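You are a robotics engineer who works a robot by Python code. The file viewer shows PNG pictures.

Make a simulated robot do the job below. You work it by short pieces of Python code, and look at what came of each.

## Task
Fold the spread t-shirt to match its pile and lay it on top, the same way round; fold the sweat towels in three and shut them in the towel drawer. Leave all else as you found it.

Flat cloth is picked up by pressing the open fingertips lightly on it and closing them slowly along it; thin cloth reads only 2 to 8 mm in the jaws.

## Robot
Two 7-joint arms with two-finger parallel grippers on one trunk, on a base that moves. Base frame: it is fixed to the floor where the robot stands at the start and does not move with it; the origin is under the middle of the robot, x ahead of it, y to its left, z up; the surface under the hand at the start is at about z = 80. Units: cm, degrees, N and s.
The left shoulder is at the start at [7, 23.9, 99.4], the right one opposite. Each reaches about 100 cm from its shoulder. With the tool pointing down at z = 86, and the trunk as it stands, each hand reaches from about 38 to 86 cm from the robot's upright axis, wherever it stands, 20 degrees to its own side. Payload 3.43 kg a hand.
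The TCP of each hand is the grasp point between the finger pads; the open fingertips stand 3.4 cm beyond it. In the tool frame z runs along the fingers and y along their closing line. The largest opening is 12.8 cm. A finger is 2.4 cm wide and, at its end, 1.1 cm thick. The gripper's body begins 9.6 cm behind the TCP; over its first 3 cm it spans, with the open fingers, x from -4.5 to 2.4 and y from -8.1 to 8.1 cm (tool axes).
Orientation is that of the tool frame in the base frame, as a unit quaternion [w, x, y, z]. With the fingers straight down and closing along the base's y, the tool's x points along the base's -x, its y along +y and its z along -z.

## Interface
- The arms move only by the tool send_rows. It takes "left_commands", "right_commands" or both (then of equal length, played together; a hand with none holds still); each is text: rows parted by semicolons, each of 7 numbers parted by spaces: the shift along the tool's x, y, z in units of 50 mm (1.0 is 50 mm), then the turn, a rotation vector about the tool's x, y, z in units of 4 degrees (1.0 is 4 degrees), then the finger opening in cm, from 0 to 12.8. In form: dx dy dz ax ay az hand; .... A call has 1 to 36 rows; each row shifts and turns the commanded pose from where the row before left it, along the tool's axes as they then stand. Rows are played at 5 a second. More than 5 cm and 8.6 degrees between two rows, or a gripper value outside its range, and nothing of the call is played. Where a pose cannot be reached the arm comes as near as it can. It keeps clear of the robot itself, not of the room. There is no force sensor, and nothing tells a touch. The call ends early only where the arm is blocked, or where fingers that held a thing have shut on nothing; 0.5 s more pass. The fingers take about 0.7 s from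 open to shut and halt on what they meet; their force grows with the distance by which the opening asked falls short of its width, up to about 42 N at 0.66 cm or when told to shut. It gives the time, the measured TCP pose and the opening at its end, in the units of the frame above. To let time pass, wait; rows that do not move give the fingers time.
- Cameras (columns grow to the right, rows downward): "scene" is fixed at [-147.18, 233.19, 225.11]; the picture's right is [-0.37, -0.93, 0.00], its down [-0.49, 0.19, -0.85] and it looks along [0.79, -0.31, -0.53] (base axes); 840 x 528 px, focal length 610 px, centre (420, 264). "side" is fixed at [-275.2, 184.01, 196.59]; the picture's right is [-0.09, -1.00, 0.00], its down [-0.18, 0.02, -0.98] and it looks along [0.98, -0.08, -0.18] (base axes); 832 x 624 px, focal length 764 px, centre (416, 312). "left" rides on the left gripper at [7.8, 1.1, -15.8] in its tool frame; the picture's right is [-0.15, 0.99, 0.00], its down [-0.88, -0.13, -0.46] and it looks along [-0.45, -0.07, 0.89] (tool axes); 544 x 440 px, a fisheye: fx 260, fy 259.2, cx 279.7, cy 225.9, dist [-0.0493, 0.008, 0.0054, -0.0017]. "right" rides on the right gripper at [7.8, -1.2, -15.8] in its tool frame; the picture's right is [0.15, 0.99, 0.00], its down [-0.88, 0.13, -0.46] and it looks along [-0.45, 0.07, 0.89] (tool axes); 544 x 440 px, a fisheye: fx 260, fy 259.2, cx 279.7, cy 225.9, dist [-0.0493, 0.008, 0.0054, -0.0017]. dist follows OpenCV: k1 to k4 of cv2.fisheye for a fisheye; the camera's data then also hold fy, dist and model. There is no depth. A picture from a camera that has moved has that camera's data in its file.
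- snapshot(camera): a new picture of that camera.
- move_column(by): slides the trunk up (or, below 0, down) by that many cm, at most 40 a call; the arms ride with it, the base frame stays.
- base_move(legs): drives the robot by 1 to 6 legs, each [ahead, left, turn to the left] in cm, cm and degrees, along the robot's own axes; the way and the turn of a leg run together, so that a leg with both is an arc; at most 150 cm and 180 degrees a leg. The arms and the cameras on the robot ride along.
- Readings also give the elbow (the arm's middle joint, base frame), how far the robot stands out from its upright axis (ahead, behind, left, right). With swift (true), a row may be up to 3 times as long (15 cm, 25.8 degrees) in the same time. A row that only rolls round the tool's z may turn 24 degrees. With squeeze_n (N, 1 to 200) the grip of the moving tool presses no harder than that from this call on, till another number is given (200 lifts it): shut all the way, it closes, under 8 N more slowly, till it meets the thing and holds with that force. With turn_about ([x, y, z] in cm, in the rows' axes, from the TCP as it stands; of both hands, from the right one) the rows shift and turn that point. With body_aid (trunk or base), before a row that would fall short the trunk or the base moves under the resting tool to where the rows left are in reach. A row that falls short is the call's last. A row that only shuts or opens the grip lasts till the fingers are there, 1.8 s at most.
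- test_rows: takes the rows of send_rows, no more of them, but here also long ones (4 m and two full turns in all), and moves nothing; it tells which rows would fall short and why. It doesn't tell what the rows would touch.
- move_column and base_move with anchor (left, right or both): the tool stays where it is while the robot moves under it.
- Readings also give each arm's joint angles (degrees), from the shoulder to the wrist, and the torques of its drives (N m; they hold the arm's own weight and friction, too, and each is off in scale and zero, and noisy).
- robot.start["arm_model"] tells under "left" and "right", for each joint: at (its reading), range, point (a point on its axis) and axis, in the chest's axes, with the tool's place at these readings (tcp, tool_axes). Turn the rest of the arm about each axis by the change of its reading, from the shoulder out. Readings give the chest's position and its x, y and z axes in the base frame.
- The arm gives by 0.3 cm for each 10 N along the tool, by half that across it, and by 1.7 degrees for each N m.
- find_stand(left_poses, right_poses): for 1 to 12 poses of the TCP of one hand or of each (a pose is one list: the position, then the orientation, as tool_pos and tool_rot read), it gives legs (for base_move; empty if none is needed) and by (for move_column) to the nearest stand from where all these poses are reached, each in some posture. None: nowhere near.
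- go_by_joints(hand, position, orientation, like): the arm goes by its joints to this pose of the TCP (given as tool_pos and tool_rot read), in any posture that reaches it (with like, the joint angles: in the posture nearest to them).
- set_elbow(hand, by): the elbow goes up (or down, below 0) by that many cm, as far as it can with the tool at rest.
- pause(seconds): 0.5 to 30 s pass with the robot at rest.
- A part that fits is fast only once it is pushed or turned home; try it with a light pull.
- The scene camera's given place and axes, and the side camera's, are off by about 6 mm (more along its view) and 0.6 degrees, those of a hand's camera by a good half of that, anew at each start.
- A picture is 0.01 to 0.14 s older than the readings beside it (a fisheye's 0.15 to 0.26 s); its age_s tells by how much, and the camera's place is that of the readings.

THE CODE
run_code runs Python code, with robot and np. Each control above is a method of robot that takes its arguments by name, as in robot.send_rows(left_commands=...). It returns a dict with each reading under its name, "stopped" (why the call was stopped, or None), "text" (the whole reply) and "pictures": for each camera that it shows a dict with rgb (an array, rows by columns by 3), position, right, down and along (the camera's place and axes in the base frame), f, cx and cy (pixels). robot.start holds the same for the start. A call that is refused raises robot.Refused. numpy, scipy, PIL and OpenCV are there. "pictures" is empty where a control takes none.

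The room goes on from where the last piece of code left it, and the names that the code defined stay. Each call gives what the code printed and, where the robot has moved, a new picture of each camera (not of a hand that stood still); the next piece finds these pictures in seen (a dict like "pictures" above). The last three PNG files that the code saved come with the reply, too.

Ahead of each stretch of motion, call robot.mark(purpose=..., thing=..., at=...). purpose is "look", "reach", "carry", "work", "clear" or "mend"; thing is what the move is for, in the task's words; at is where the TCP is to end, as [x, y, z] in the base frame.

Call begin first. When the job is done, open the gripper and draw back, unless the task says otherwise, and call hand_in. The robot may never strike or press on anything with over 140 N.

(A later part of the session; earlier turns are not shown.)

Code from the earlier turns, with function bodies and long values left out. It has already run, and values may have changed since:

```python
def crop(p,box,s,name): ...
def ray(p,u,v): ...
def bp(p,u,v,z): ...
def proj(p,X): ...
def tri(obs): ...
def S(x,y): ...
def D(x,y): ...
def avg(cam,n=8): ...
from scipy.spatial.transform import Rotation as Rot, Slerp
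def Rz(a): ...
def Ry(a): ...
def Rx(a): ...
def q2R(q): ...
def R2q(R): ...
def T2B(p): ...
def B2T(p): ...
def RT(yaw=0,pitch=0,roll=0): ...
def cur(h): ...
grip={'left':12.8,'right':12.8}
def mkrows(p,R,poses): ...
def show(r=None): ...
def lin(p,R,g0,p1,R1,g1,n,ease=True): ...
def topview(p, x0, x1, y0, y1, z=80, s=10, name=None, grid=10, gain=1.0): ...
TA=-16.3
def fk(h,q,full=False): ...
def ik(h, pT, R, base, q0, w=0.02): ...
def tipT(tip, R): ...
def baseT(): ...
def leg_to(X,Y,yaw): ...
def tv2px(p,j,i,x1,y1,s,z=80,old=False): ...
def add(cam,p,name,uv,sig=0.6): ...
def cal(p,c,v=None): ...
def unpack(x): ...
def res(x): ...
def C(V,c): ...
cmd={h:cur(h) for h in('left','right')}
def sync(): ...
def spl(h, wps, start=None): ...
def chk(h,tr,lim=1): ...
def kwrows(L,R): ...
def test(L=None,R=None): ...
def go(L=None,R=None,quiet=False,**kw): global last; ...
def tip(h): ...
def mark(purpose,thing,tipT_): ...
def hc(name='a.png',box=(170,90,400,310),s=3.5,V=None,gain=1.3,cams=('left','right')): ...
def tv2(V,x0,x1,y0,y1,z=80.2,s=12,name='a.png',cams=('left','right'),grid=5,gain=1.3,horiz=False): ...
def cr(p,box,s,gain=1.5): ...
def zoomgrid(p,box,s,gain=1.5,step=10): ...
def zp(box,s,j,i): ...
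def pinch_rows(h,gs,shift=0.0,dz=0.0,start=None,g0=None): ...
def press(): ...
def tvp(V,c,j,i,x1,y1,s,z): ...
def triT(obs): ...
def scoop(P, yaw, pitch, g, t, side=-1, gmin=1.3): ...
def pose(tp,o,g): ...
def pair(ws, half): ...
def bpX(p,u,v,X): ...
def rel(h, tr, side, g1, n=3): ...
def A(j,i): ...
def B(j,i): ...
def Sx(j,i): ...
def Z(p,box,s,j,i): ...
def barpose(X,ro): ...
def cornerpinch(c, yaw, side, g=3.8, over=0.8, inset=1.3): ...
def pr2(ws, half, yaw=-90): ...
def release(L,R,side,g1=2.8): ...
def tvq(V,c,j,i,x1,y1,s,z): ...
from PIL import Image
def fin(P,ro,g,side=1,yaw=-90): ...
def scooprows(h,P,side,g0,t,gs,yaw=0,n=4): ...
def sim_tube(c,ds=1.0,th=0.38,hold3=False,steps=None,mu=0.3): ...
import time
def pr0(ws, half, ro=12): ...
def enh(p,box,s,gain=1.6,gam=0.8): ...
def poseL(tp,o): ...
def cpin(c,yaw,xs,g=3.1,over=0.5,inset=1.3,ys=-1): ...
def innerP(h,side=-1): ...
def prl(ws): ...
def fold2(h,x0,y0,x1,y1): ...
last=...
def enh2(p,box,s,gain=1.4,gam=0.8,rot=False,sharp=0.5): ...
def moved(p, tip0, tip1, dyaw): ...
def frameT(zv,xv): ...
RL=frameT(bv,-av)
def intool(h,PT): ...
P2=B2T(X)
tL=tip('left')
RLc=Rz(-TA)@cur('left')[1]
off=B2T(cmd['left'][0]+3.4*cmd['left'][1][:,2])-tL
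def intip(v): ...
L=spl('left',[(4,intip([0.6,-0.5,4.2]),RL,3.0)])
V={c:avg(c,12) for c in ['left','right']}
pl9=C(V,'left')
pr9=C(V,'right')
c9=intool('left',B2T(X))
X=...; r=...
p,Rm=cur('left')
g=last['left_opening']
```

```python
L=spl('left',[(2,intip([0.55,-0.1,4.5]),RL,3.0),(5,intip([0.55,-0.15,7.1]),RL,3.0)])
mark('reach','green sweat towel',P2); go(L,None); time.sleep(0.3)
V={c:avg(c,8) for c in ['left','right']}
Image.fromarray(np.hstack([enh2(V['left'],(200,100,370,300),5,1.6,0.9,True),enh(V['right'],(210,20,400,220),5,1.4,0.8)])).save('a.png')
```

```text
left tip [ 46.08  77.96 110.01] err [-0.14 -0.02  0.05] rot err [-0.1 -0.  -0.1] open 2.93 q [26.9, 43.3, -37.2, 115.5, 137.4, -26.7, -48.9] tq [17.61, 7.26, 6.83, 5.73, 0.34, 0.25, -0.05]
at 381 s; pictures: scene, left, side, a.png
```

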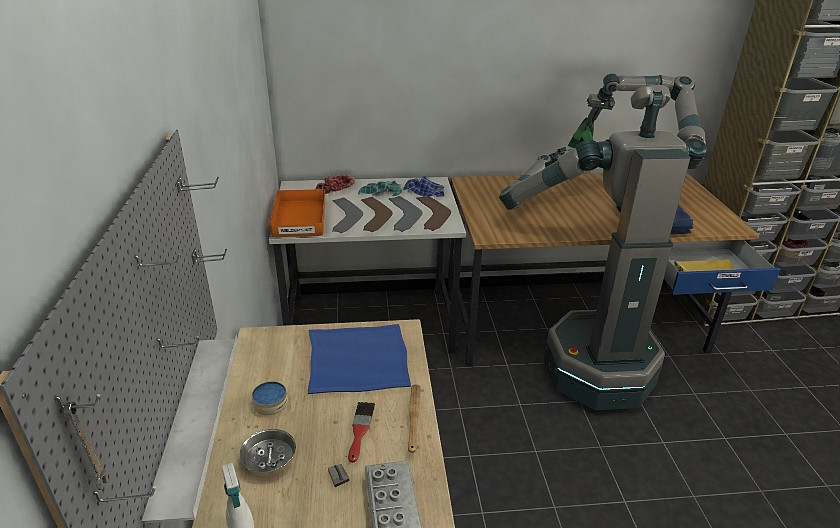

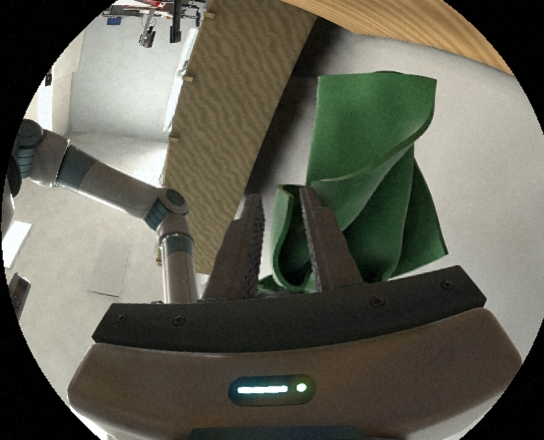

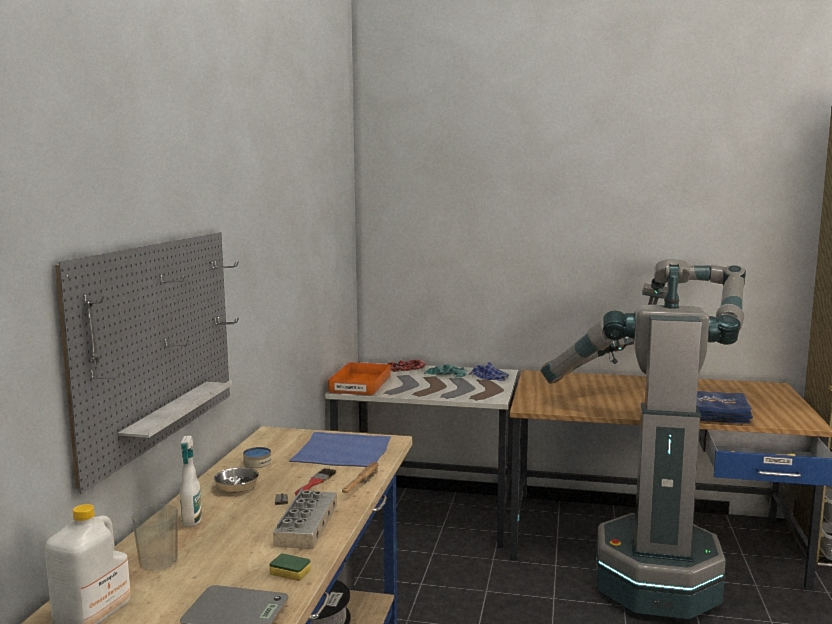

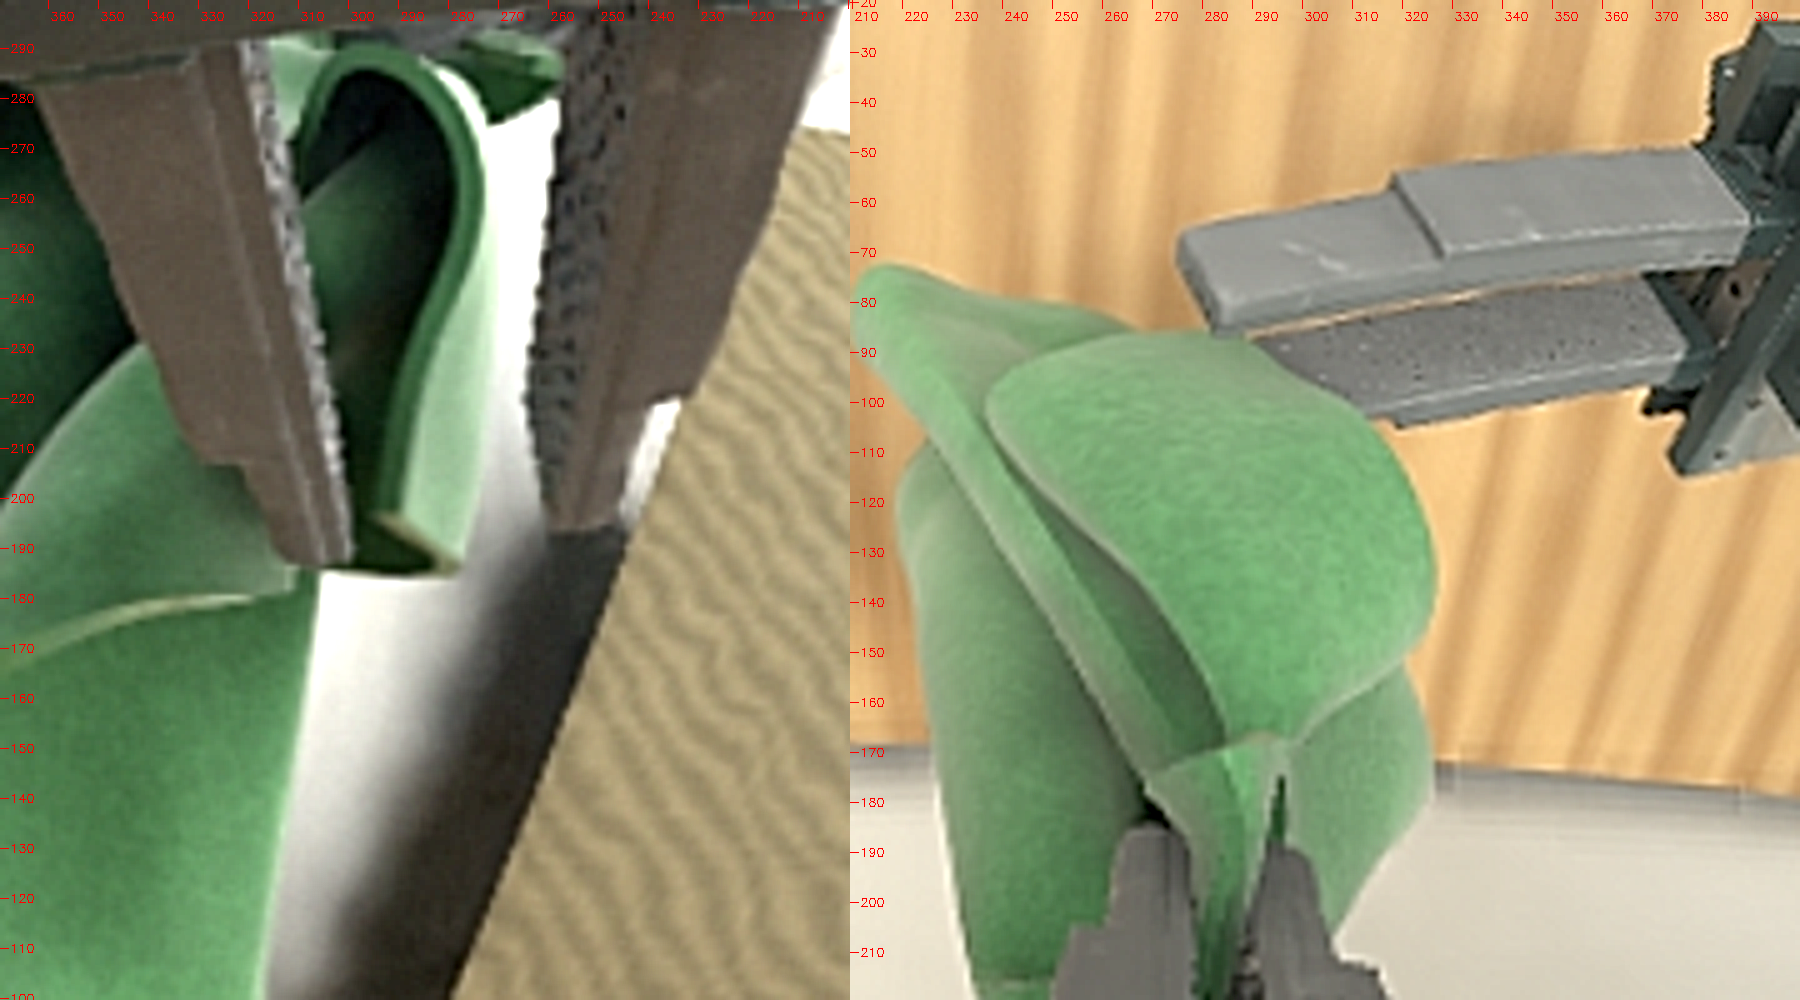

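```python
X,r=tri([(C(V,'right'),287.5,87),(C(V,'left'),293.5,197)]); c9=intool('left',B2T(X)); print(c9,r)
if c9[2]<-0.9:
    L=pinch_rows('left',[2.4,1.8,1.2,0,0],0.6,g0=3.0)
    go(L,None)
    V={c:avg(c,8) for c in ['left','right']}
    Image.fromarray(np.hstack([enh2(V['left'],(200,100,370,300),5,1.6,0.9,True),enh(V['right'],(210,20,400,220),5,1.4,0.8)])).save('a.png')
```

```text
[ 1.04  1.27 -1.45] [np.float64(0.07548385380567962), np.float64(0.07548385380569933)]
left tip [ 46.67  78.07 109.69] err [-0.14 -0.01  0.06] rot err [-0.2  0.3 -0.1] open 0.27 q [26.8, 42.6, -36.8, 114.2, 137.6, -27.7, -49.2] tq [17.07, 7.16, 7.15, 5.62, 0.38, 0.1, -0.2]
at 383 s; pictures: scene, left, side, a.png
```

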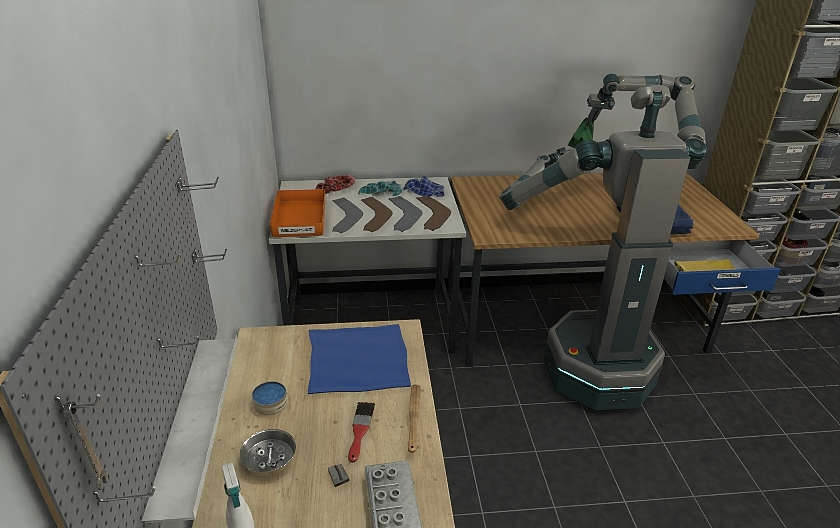

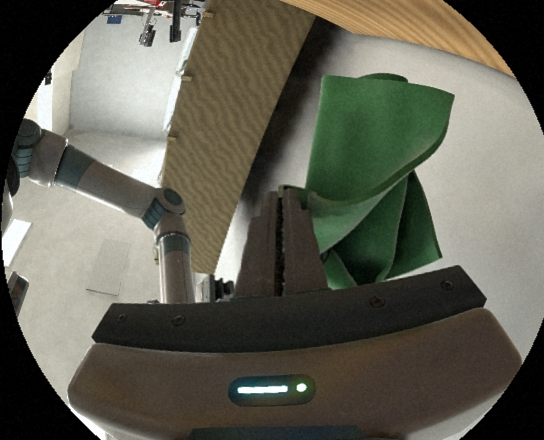

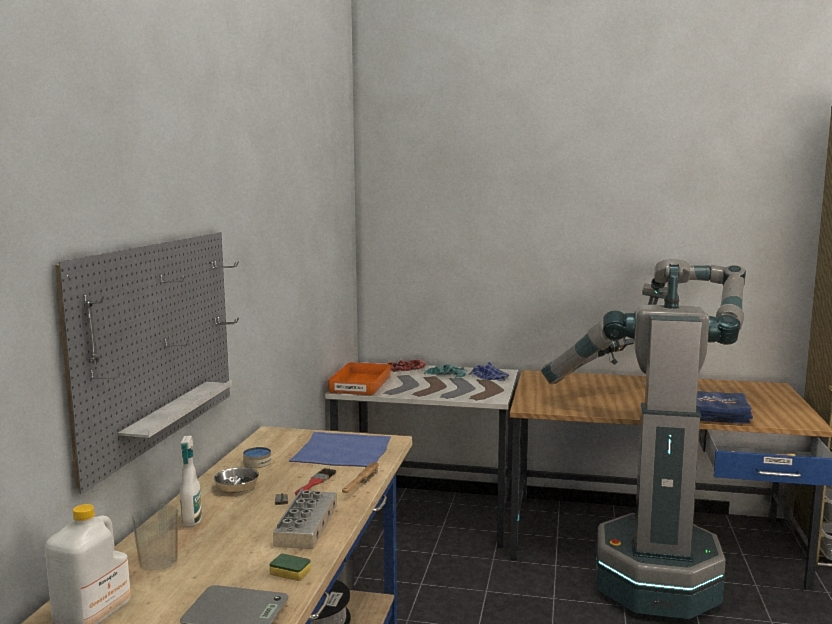

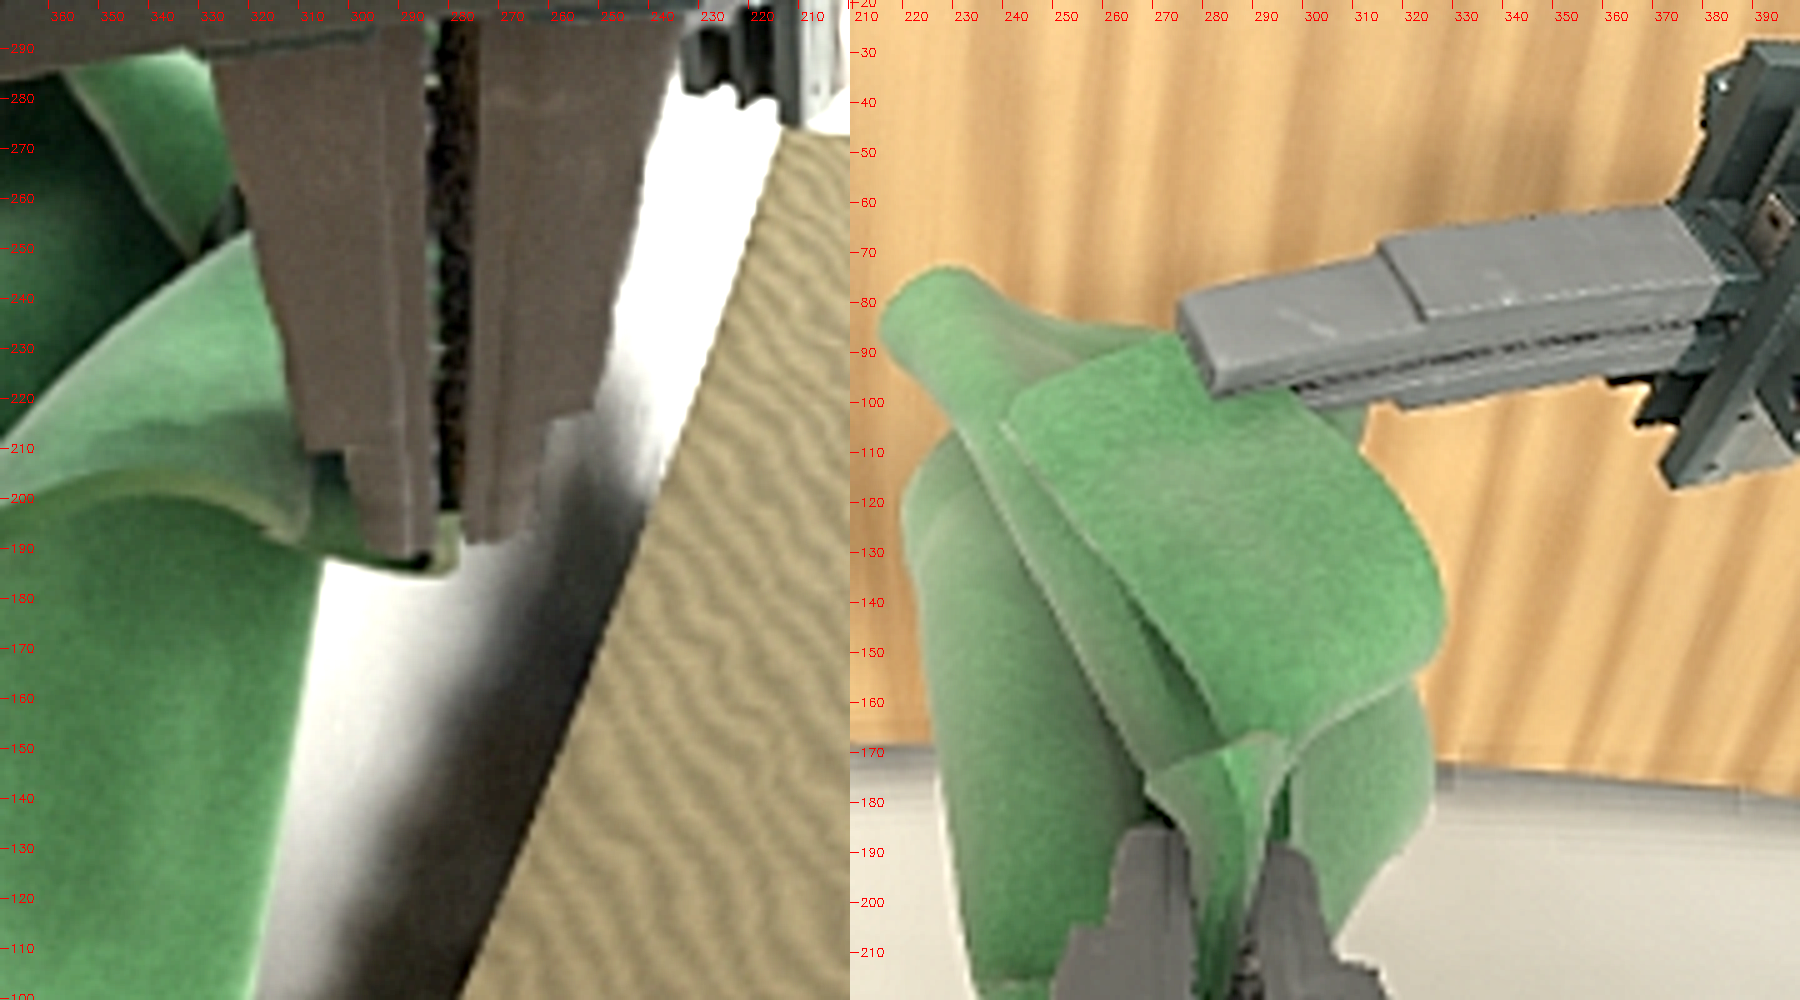

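```python
tL=tip('left')
R=spl('right',[(5,(52,72.5,113.5),(-12,18,14),0)]); R+=[(R[-1][0],R[-1][1],g) for g in (2.0,4.0)]
mark('clear','green sweat towel',(52,72.5,113.5))
Rm_=Slerp([0,1],Rot.from_matrix([RL,RT(-90,0,15)]))([0.15])[0].as_matrix()
L=spl('left',[(7,tL+[0,2,4],Rm_,0)])
grip_save=dict(grip); grip['right']=4.0
R2=spl('right',[(6,(50,62,118),(-35,5,15),4.0),(18,(47,62,112),(-90,-72,0),4.0)],start=R[-1][:2])
L2=spl('left',[(24,(48,88,137),RT(-90,0,15),0)],start=L[-1][:2])
grip.update(grip_save)
print(test(L+L2,R+R2))
```

```text
left 31 rows, max step [1.5 3.9]
right 31 rows, max step [2.5 6.3]
every row is in reach
True
at 383 s; pictures: scene, side
```

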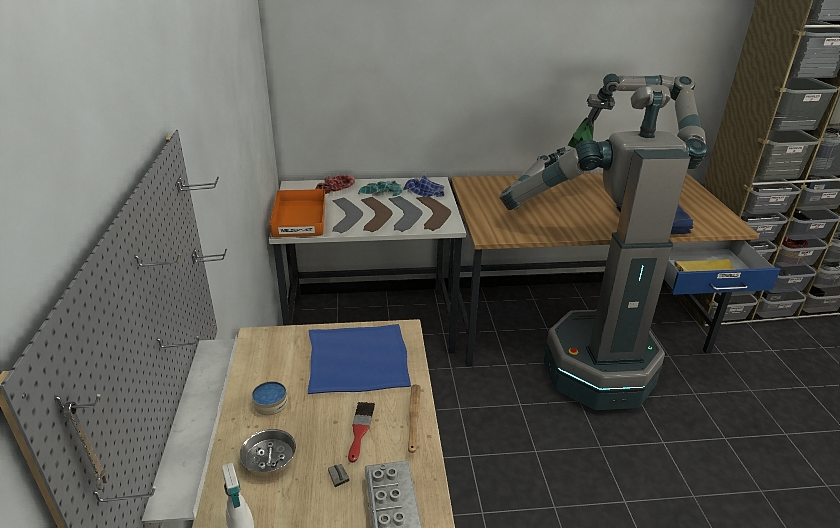

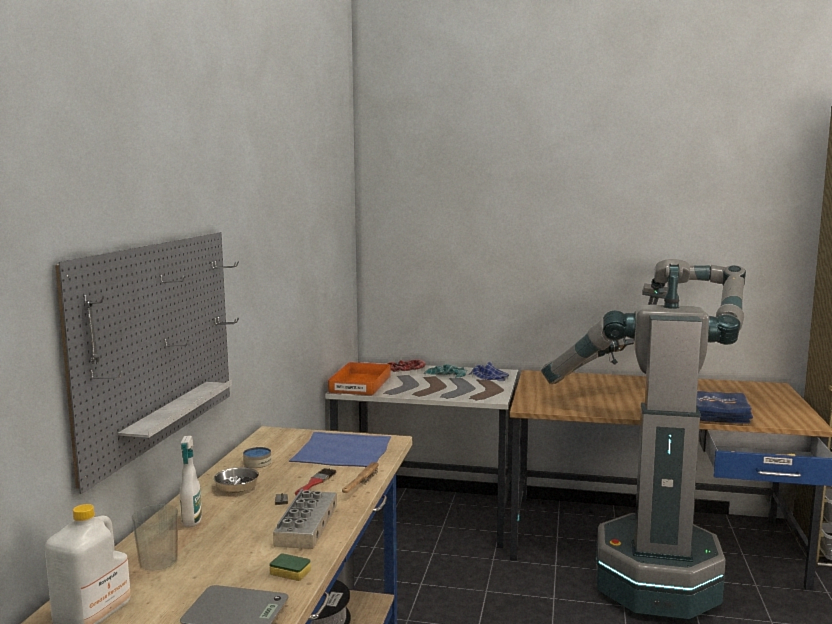

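```python
go(L,R)
if last['left_opening']>0.15:
    mark('reach','green sweat towel',(47,78,113)); go(L2,R2); time.sleep(1.5)
V={c:avg(c,12) for c in ['left','right','scene','side']}; VH1=V
Image.fromarray(np.hstack([enh2(V['right'],(170,0,400,300),3.5,1.4,0.8),enh2(V['left'],(150,40,400,340),3.5,1.4,0.8)])).save('a.png')
Image.fromarray(np.hstack([enh(V['scene'],(530,70,630,200),7,1.7,0.8),enh(V['side'],(585,270,685,400),7,1.7,0.8)])).save('b.png')
```

```text
left tip [ 46.53  80.08 113.77] err [-0.13  0.01  0.07] rot err [-0.2  0.1 -0.1] open 0.27 q [47.2, 54.7, -50.0, 118.0, 128.5, -28.7, -33.3] tq [19.74, 6.94, 8.86, 3.11, 0.28, 0.62, -0.16]
right tip [ 51.85  72.46 113.59] err [-0.15 -0.03  0.09] rot err [-0.2  0.  -0. ] open 3.96 q [110.8, 23.9, -96.1, 107.2, -90.4, 74.2, -85.8] tq [26.04, 0.06, 10.75, -3.03, -0.5, 0.02, 0.14]
left tip [ 47.93  88.09 137.01] err [-0.05  0.09  0.02] rot err [ 0.1  0.2 -0.1] open 0.26 q [126.3, 29.9, -83.0, 90.6, 109.4, -106.9, -24.9] tq [23.41, -3.86, 7.98, -3.89, -0.32, 0.07, -0.22]
right tip [ 46.87  61.97 112.01] err [-0.12 -0.03  0.02] rot err [-0.2 -0.2  0.1] open 3.96 q [77.9, 58.3, -80.6, 104.8, -32.0, 47.7, -72.0] tq [21.96, 3.2, 11.29, 1.31, 0.62, -0.18, 0.16]
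at 397 s; pictures: scene, right, left, side, a.png, b.png
```

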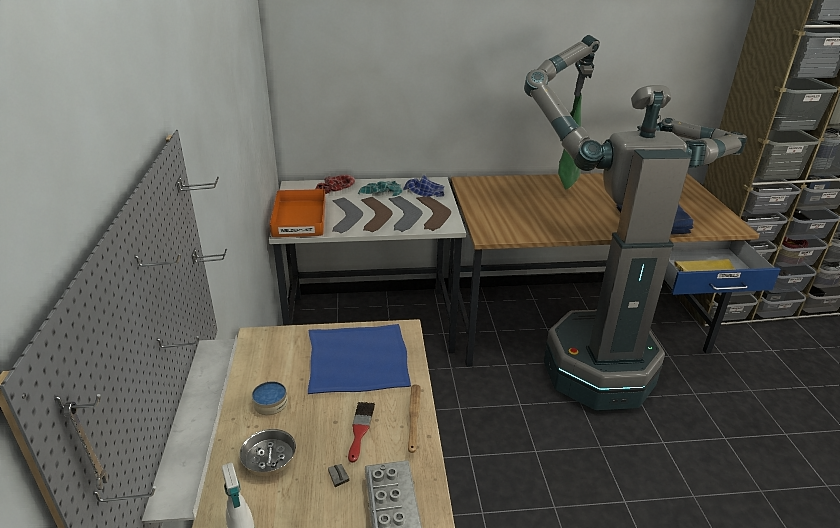

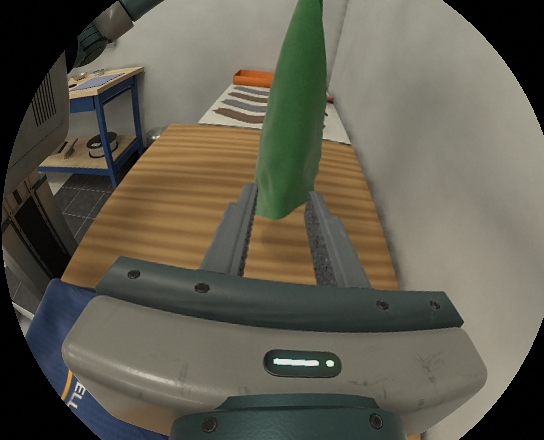

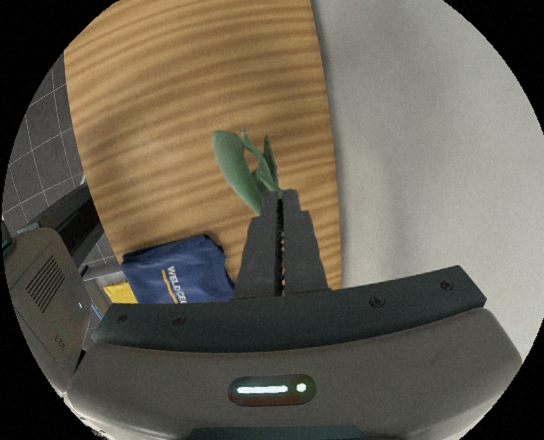

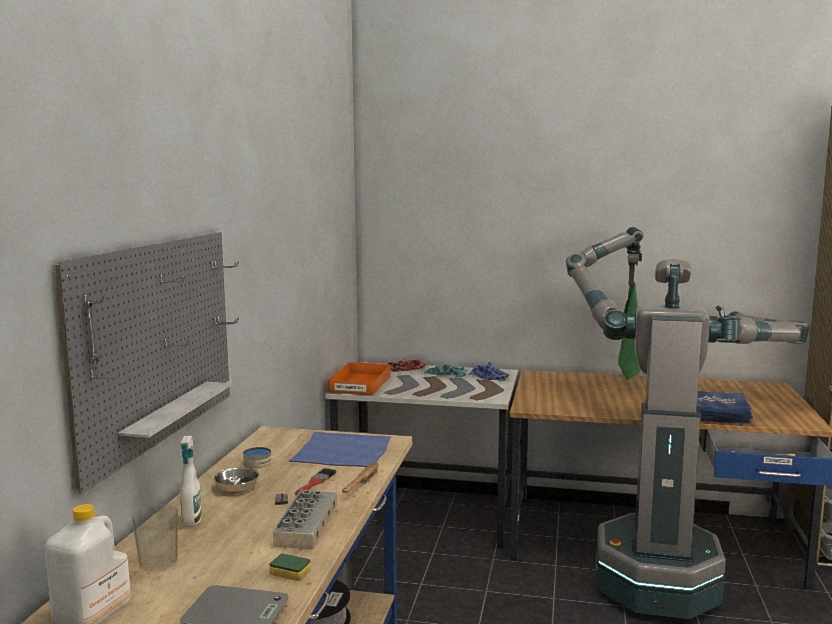

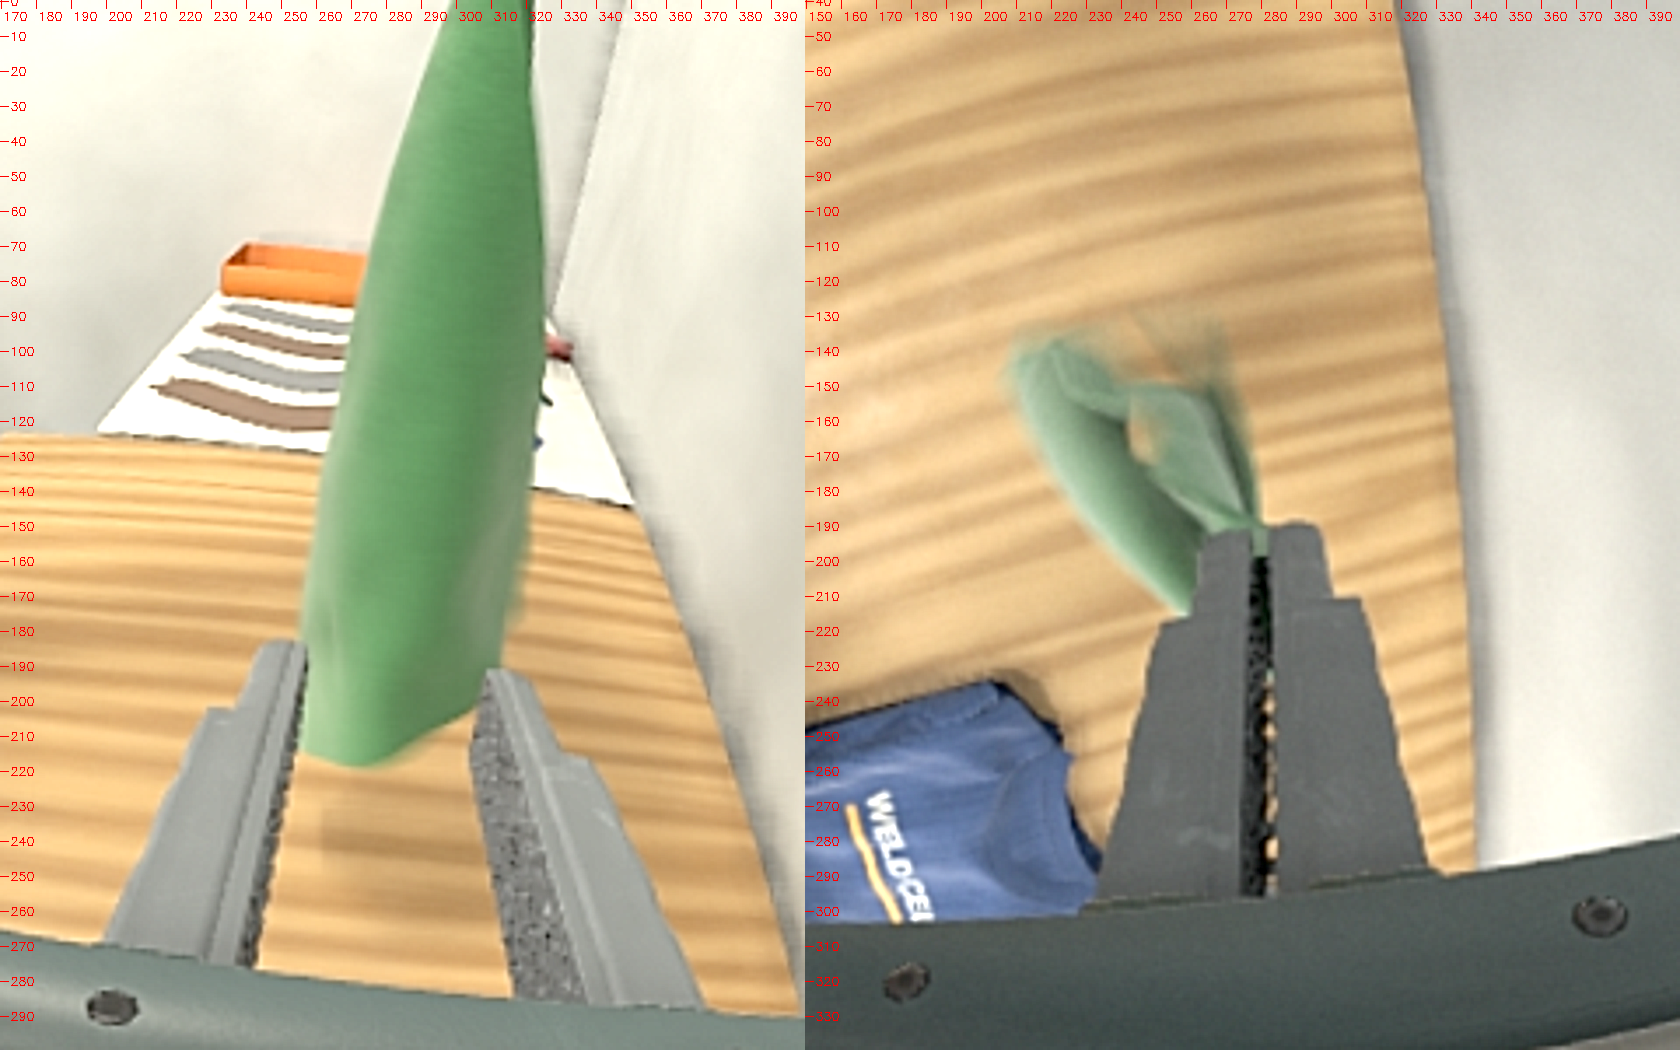

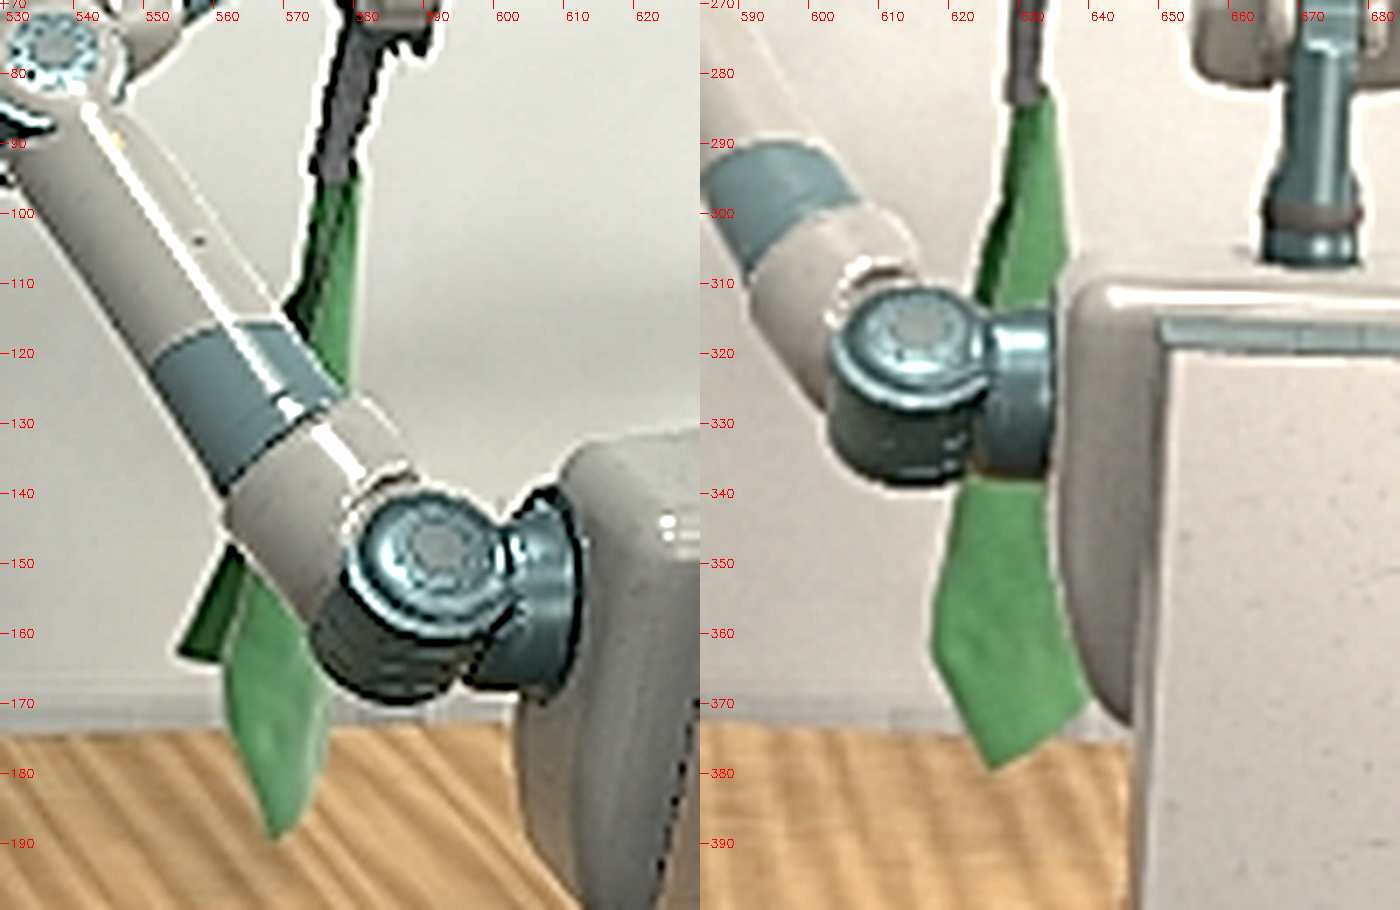

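```python
robot.pause(seconds=3)
V={c:avg(c,8) for c in ['left','right','scene','side']}; VH1=V
Image.fromarray(np.hstack([enh2(V['right'],(220,0,360,240),4.5,1.4,0.8),enh2(V['left'],(190,110,310,230),9,1.4,0.8)])).save('a.png')
Image.fromarray(np.hstack([enh(V['scene'],(530,70,630,200),7,1.7,0.8),enh(V['side'],(585,270,685,400),7,1.7,0.8)])).save('b.png')
```

```text
at 402 s; pictures: scene, side, a.png, b.png
```

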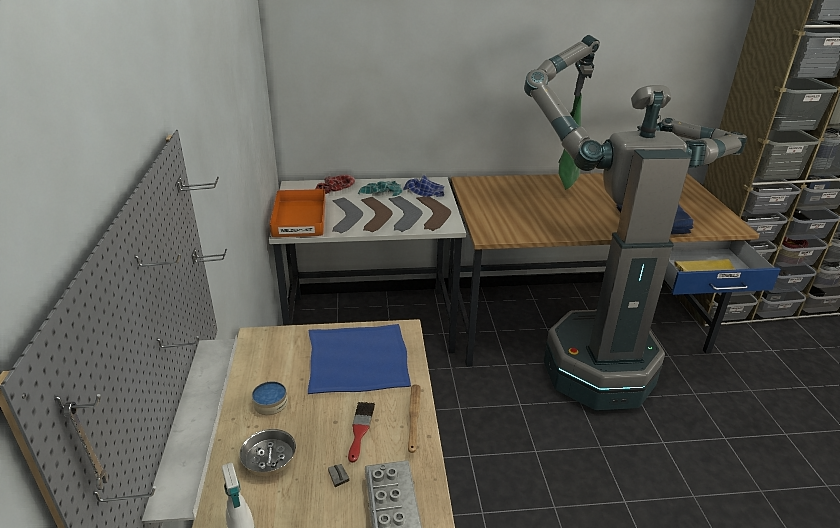

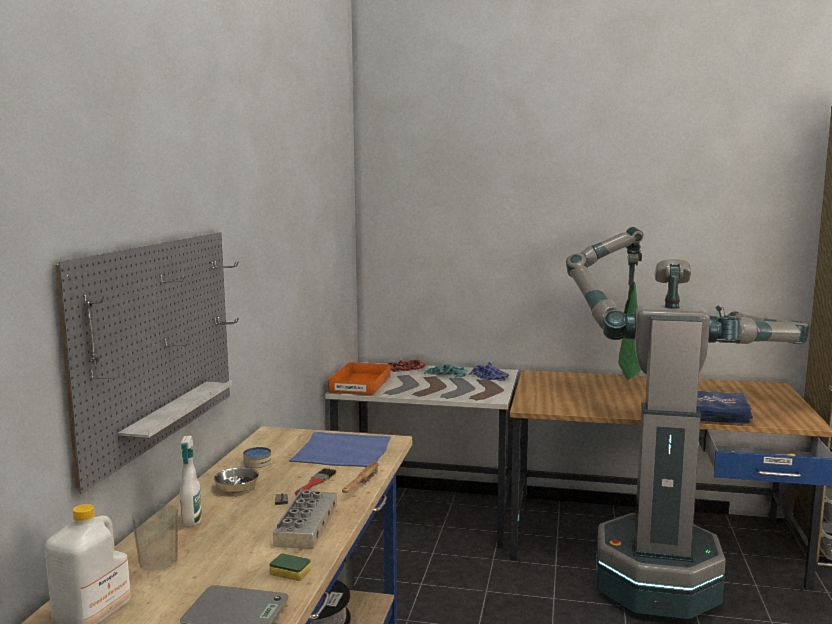

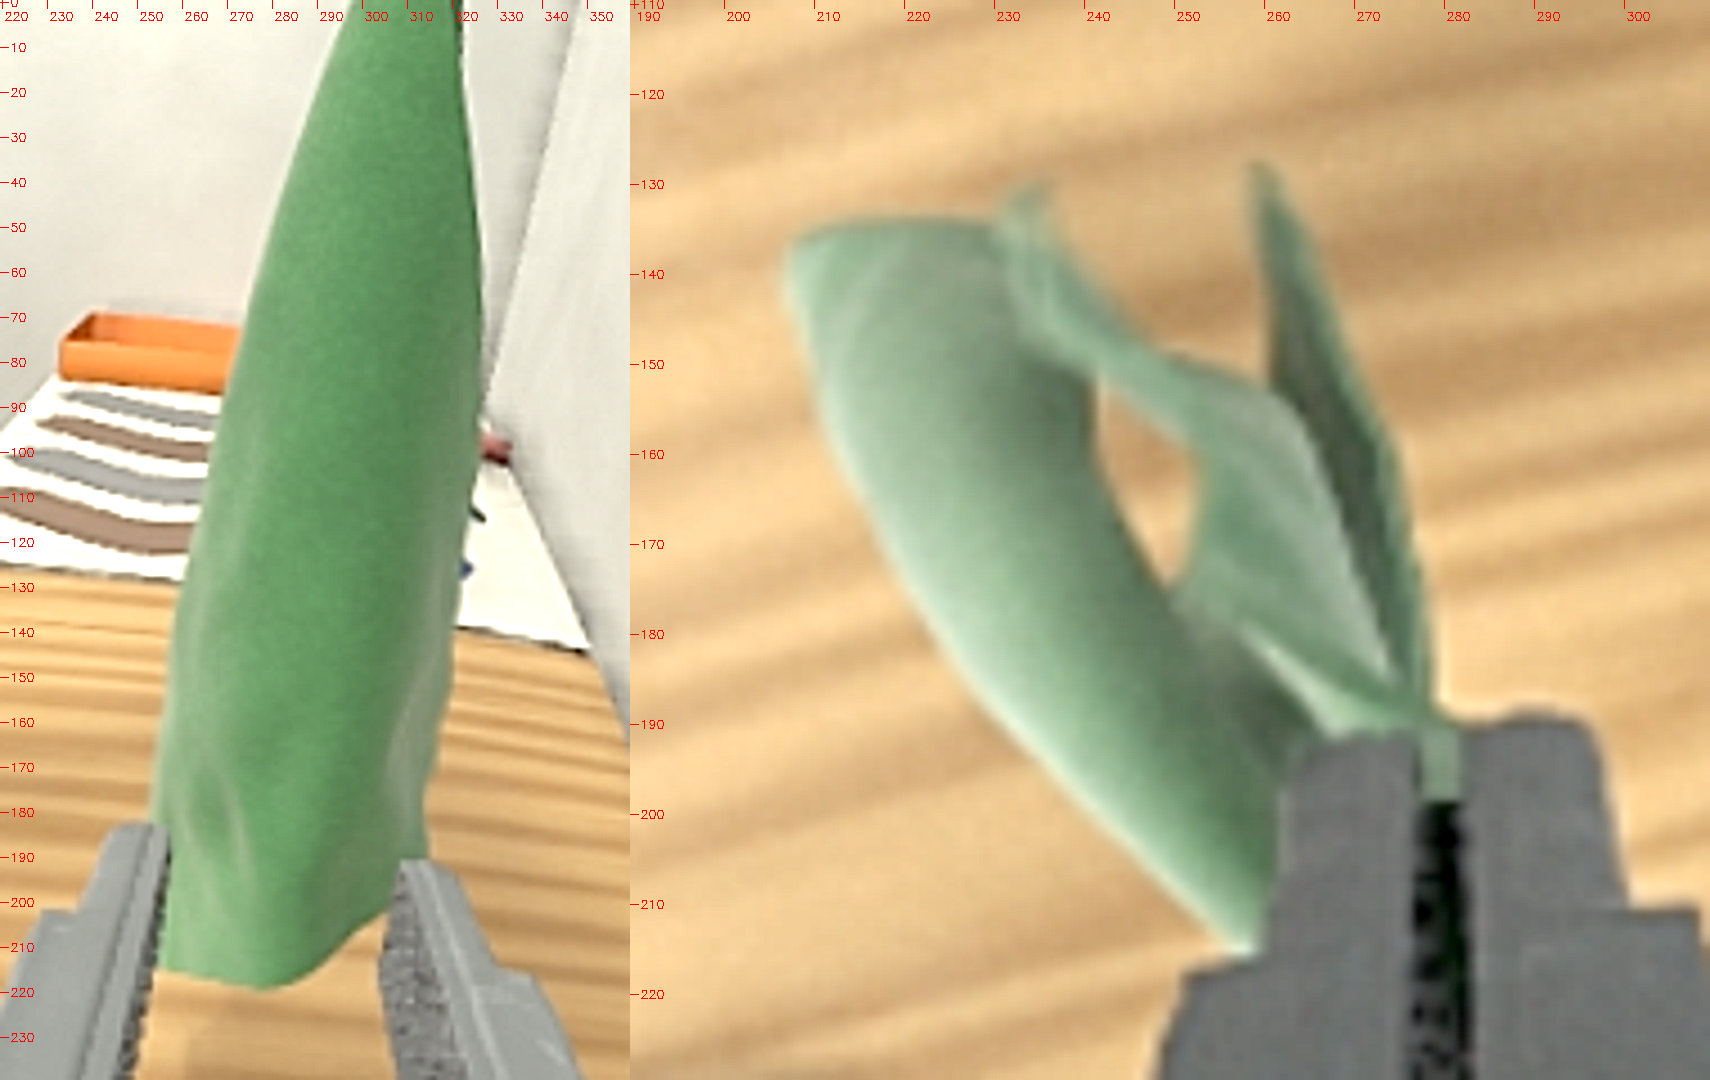

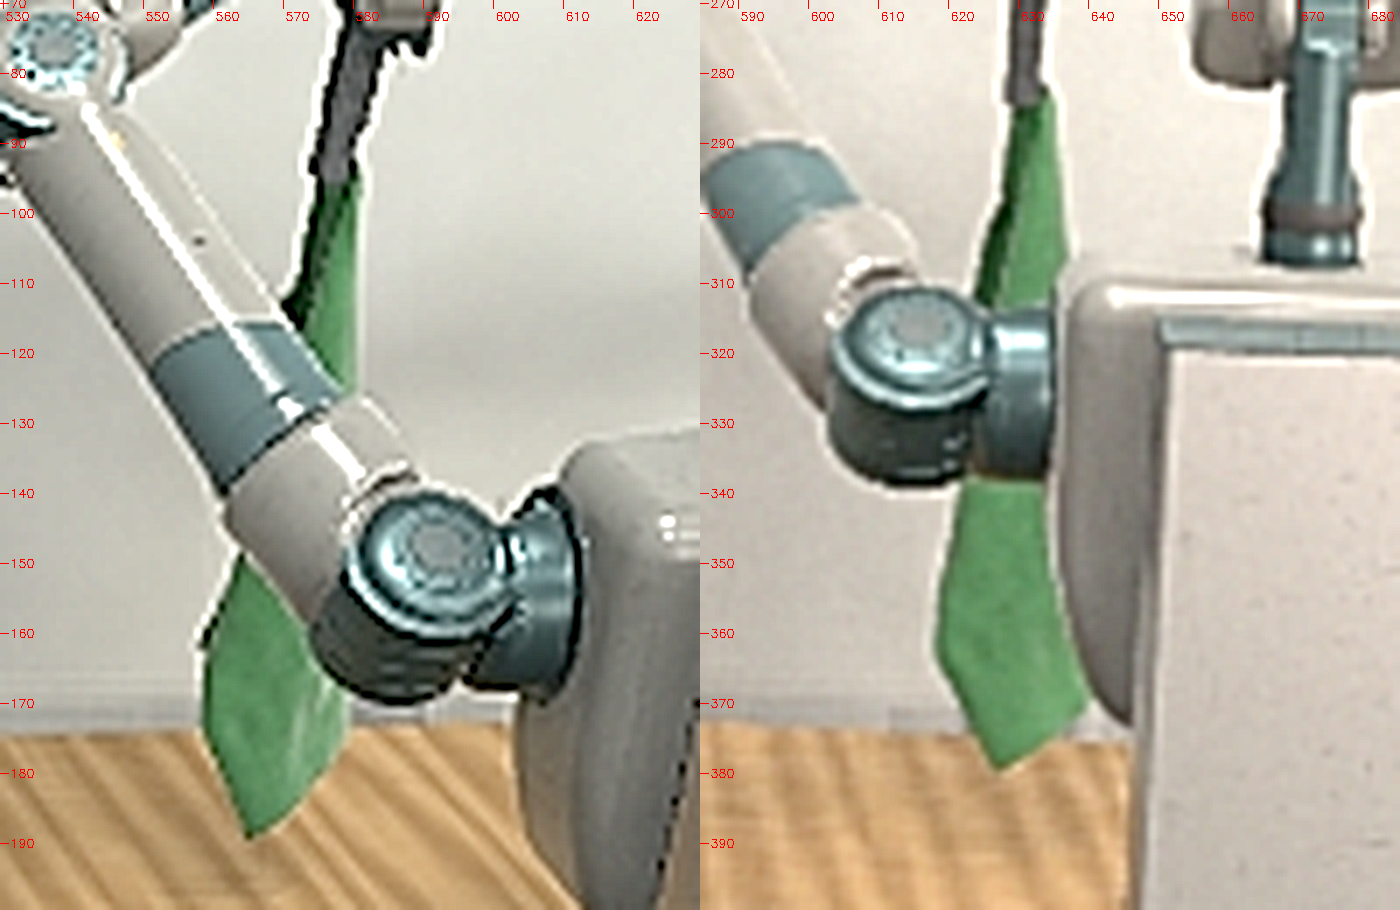

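```python
L=spl('left',[(12,(52,88,133),(-125,-45,-3),0),(4,(52,88,129.5),(-125,-50,-3),0)])
if test(L,None):
    mark('work','green sweat towel',(52,88,129.5)); go(L,None); robot.pause(seconds=1.5)
    V={c:avg(c,6) for c in ['left','right','scene','side']}; VH2=V
    Image.fromarray(np.hstack([enh2(V['right'],(220,0,400,260),4,1.4,0.8),enh2(V['left'],(180,160,380,368),5,1.4,0.8)])).save('a.png')
    Image.fromarray(np.hstack([enh(V['scene'],(530,80,630,210),7,1.7,0.8),enh(V['side'],(585,280,685,410),7,1.7,0.8)])).save('b.png')
```

```text
left 16 rows, max step [1.1 5.9]
every row is in reach
left tip [ 51.88  88.02 129.51] err [-0.11  0.03  0.03] rot err [-0.2  0.3  0. ] open 0.26 q [139.7, 6.2, -122.4, 96.5, 101.1, -99.7, -53.6] tq [23.78, 2.05, 5.18, -6.05, -0.89, -0.68, -0.22]
at 410 s; pictures: scene, left, side, a.png, b.png
```

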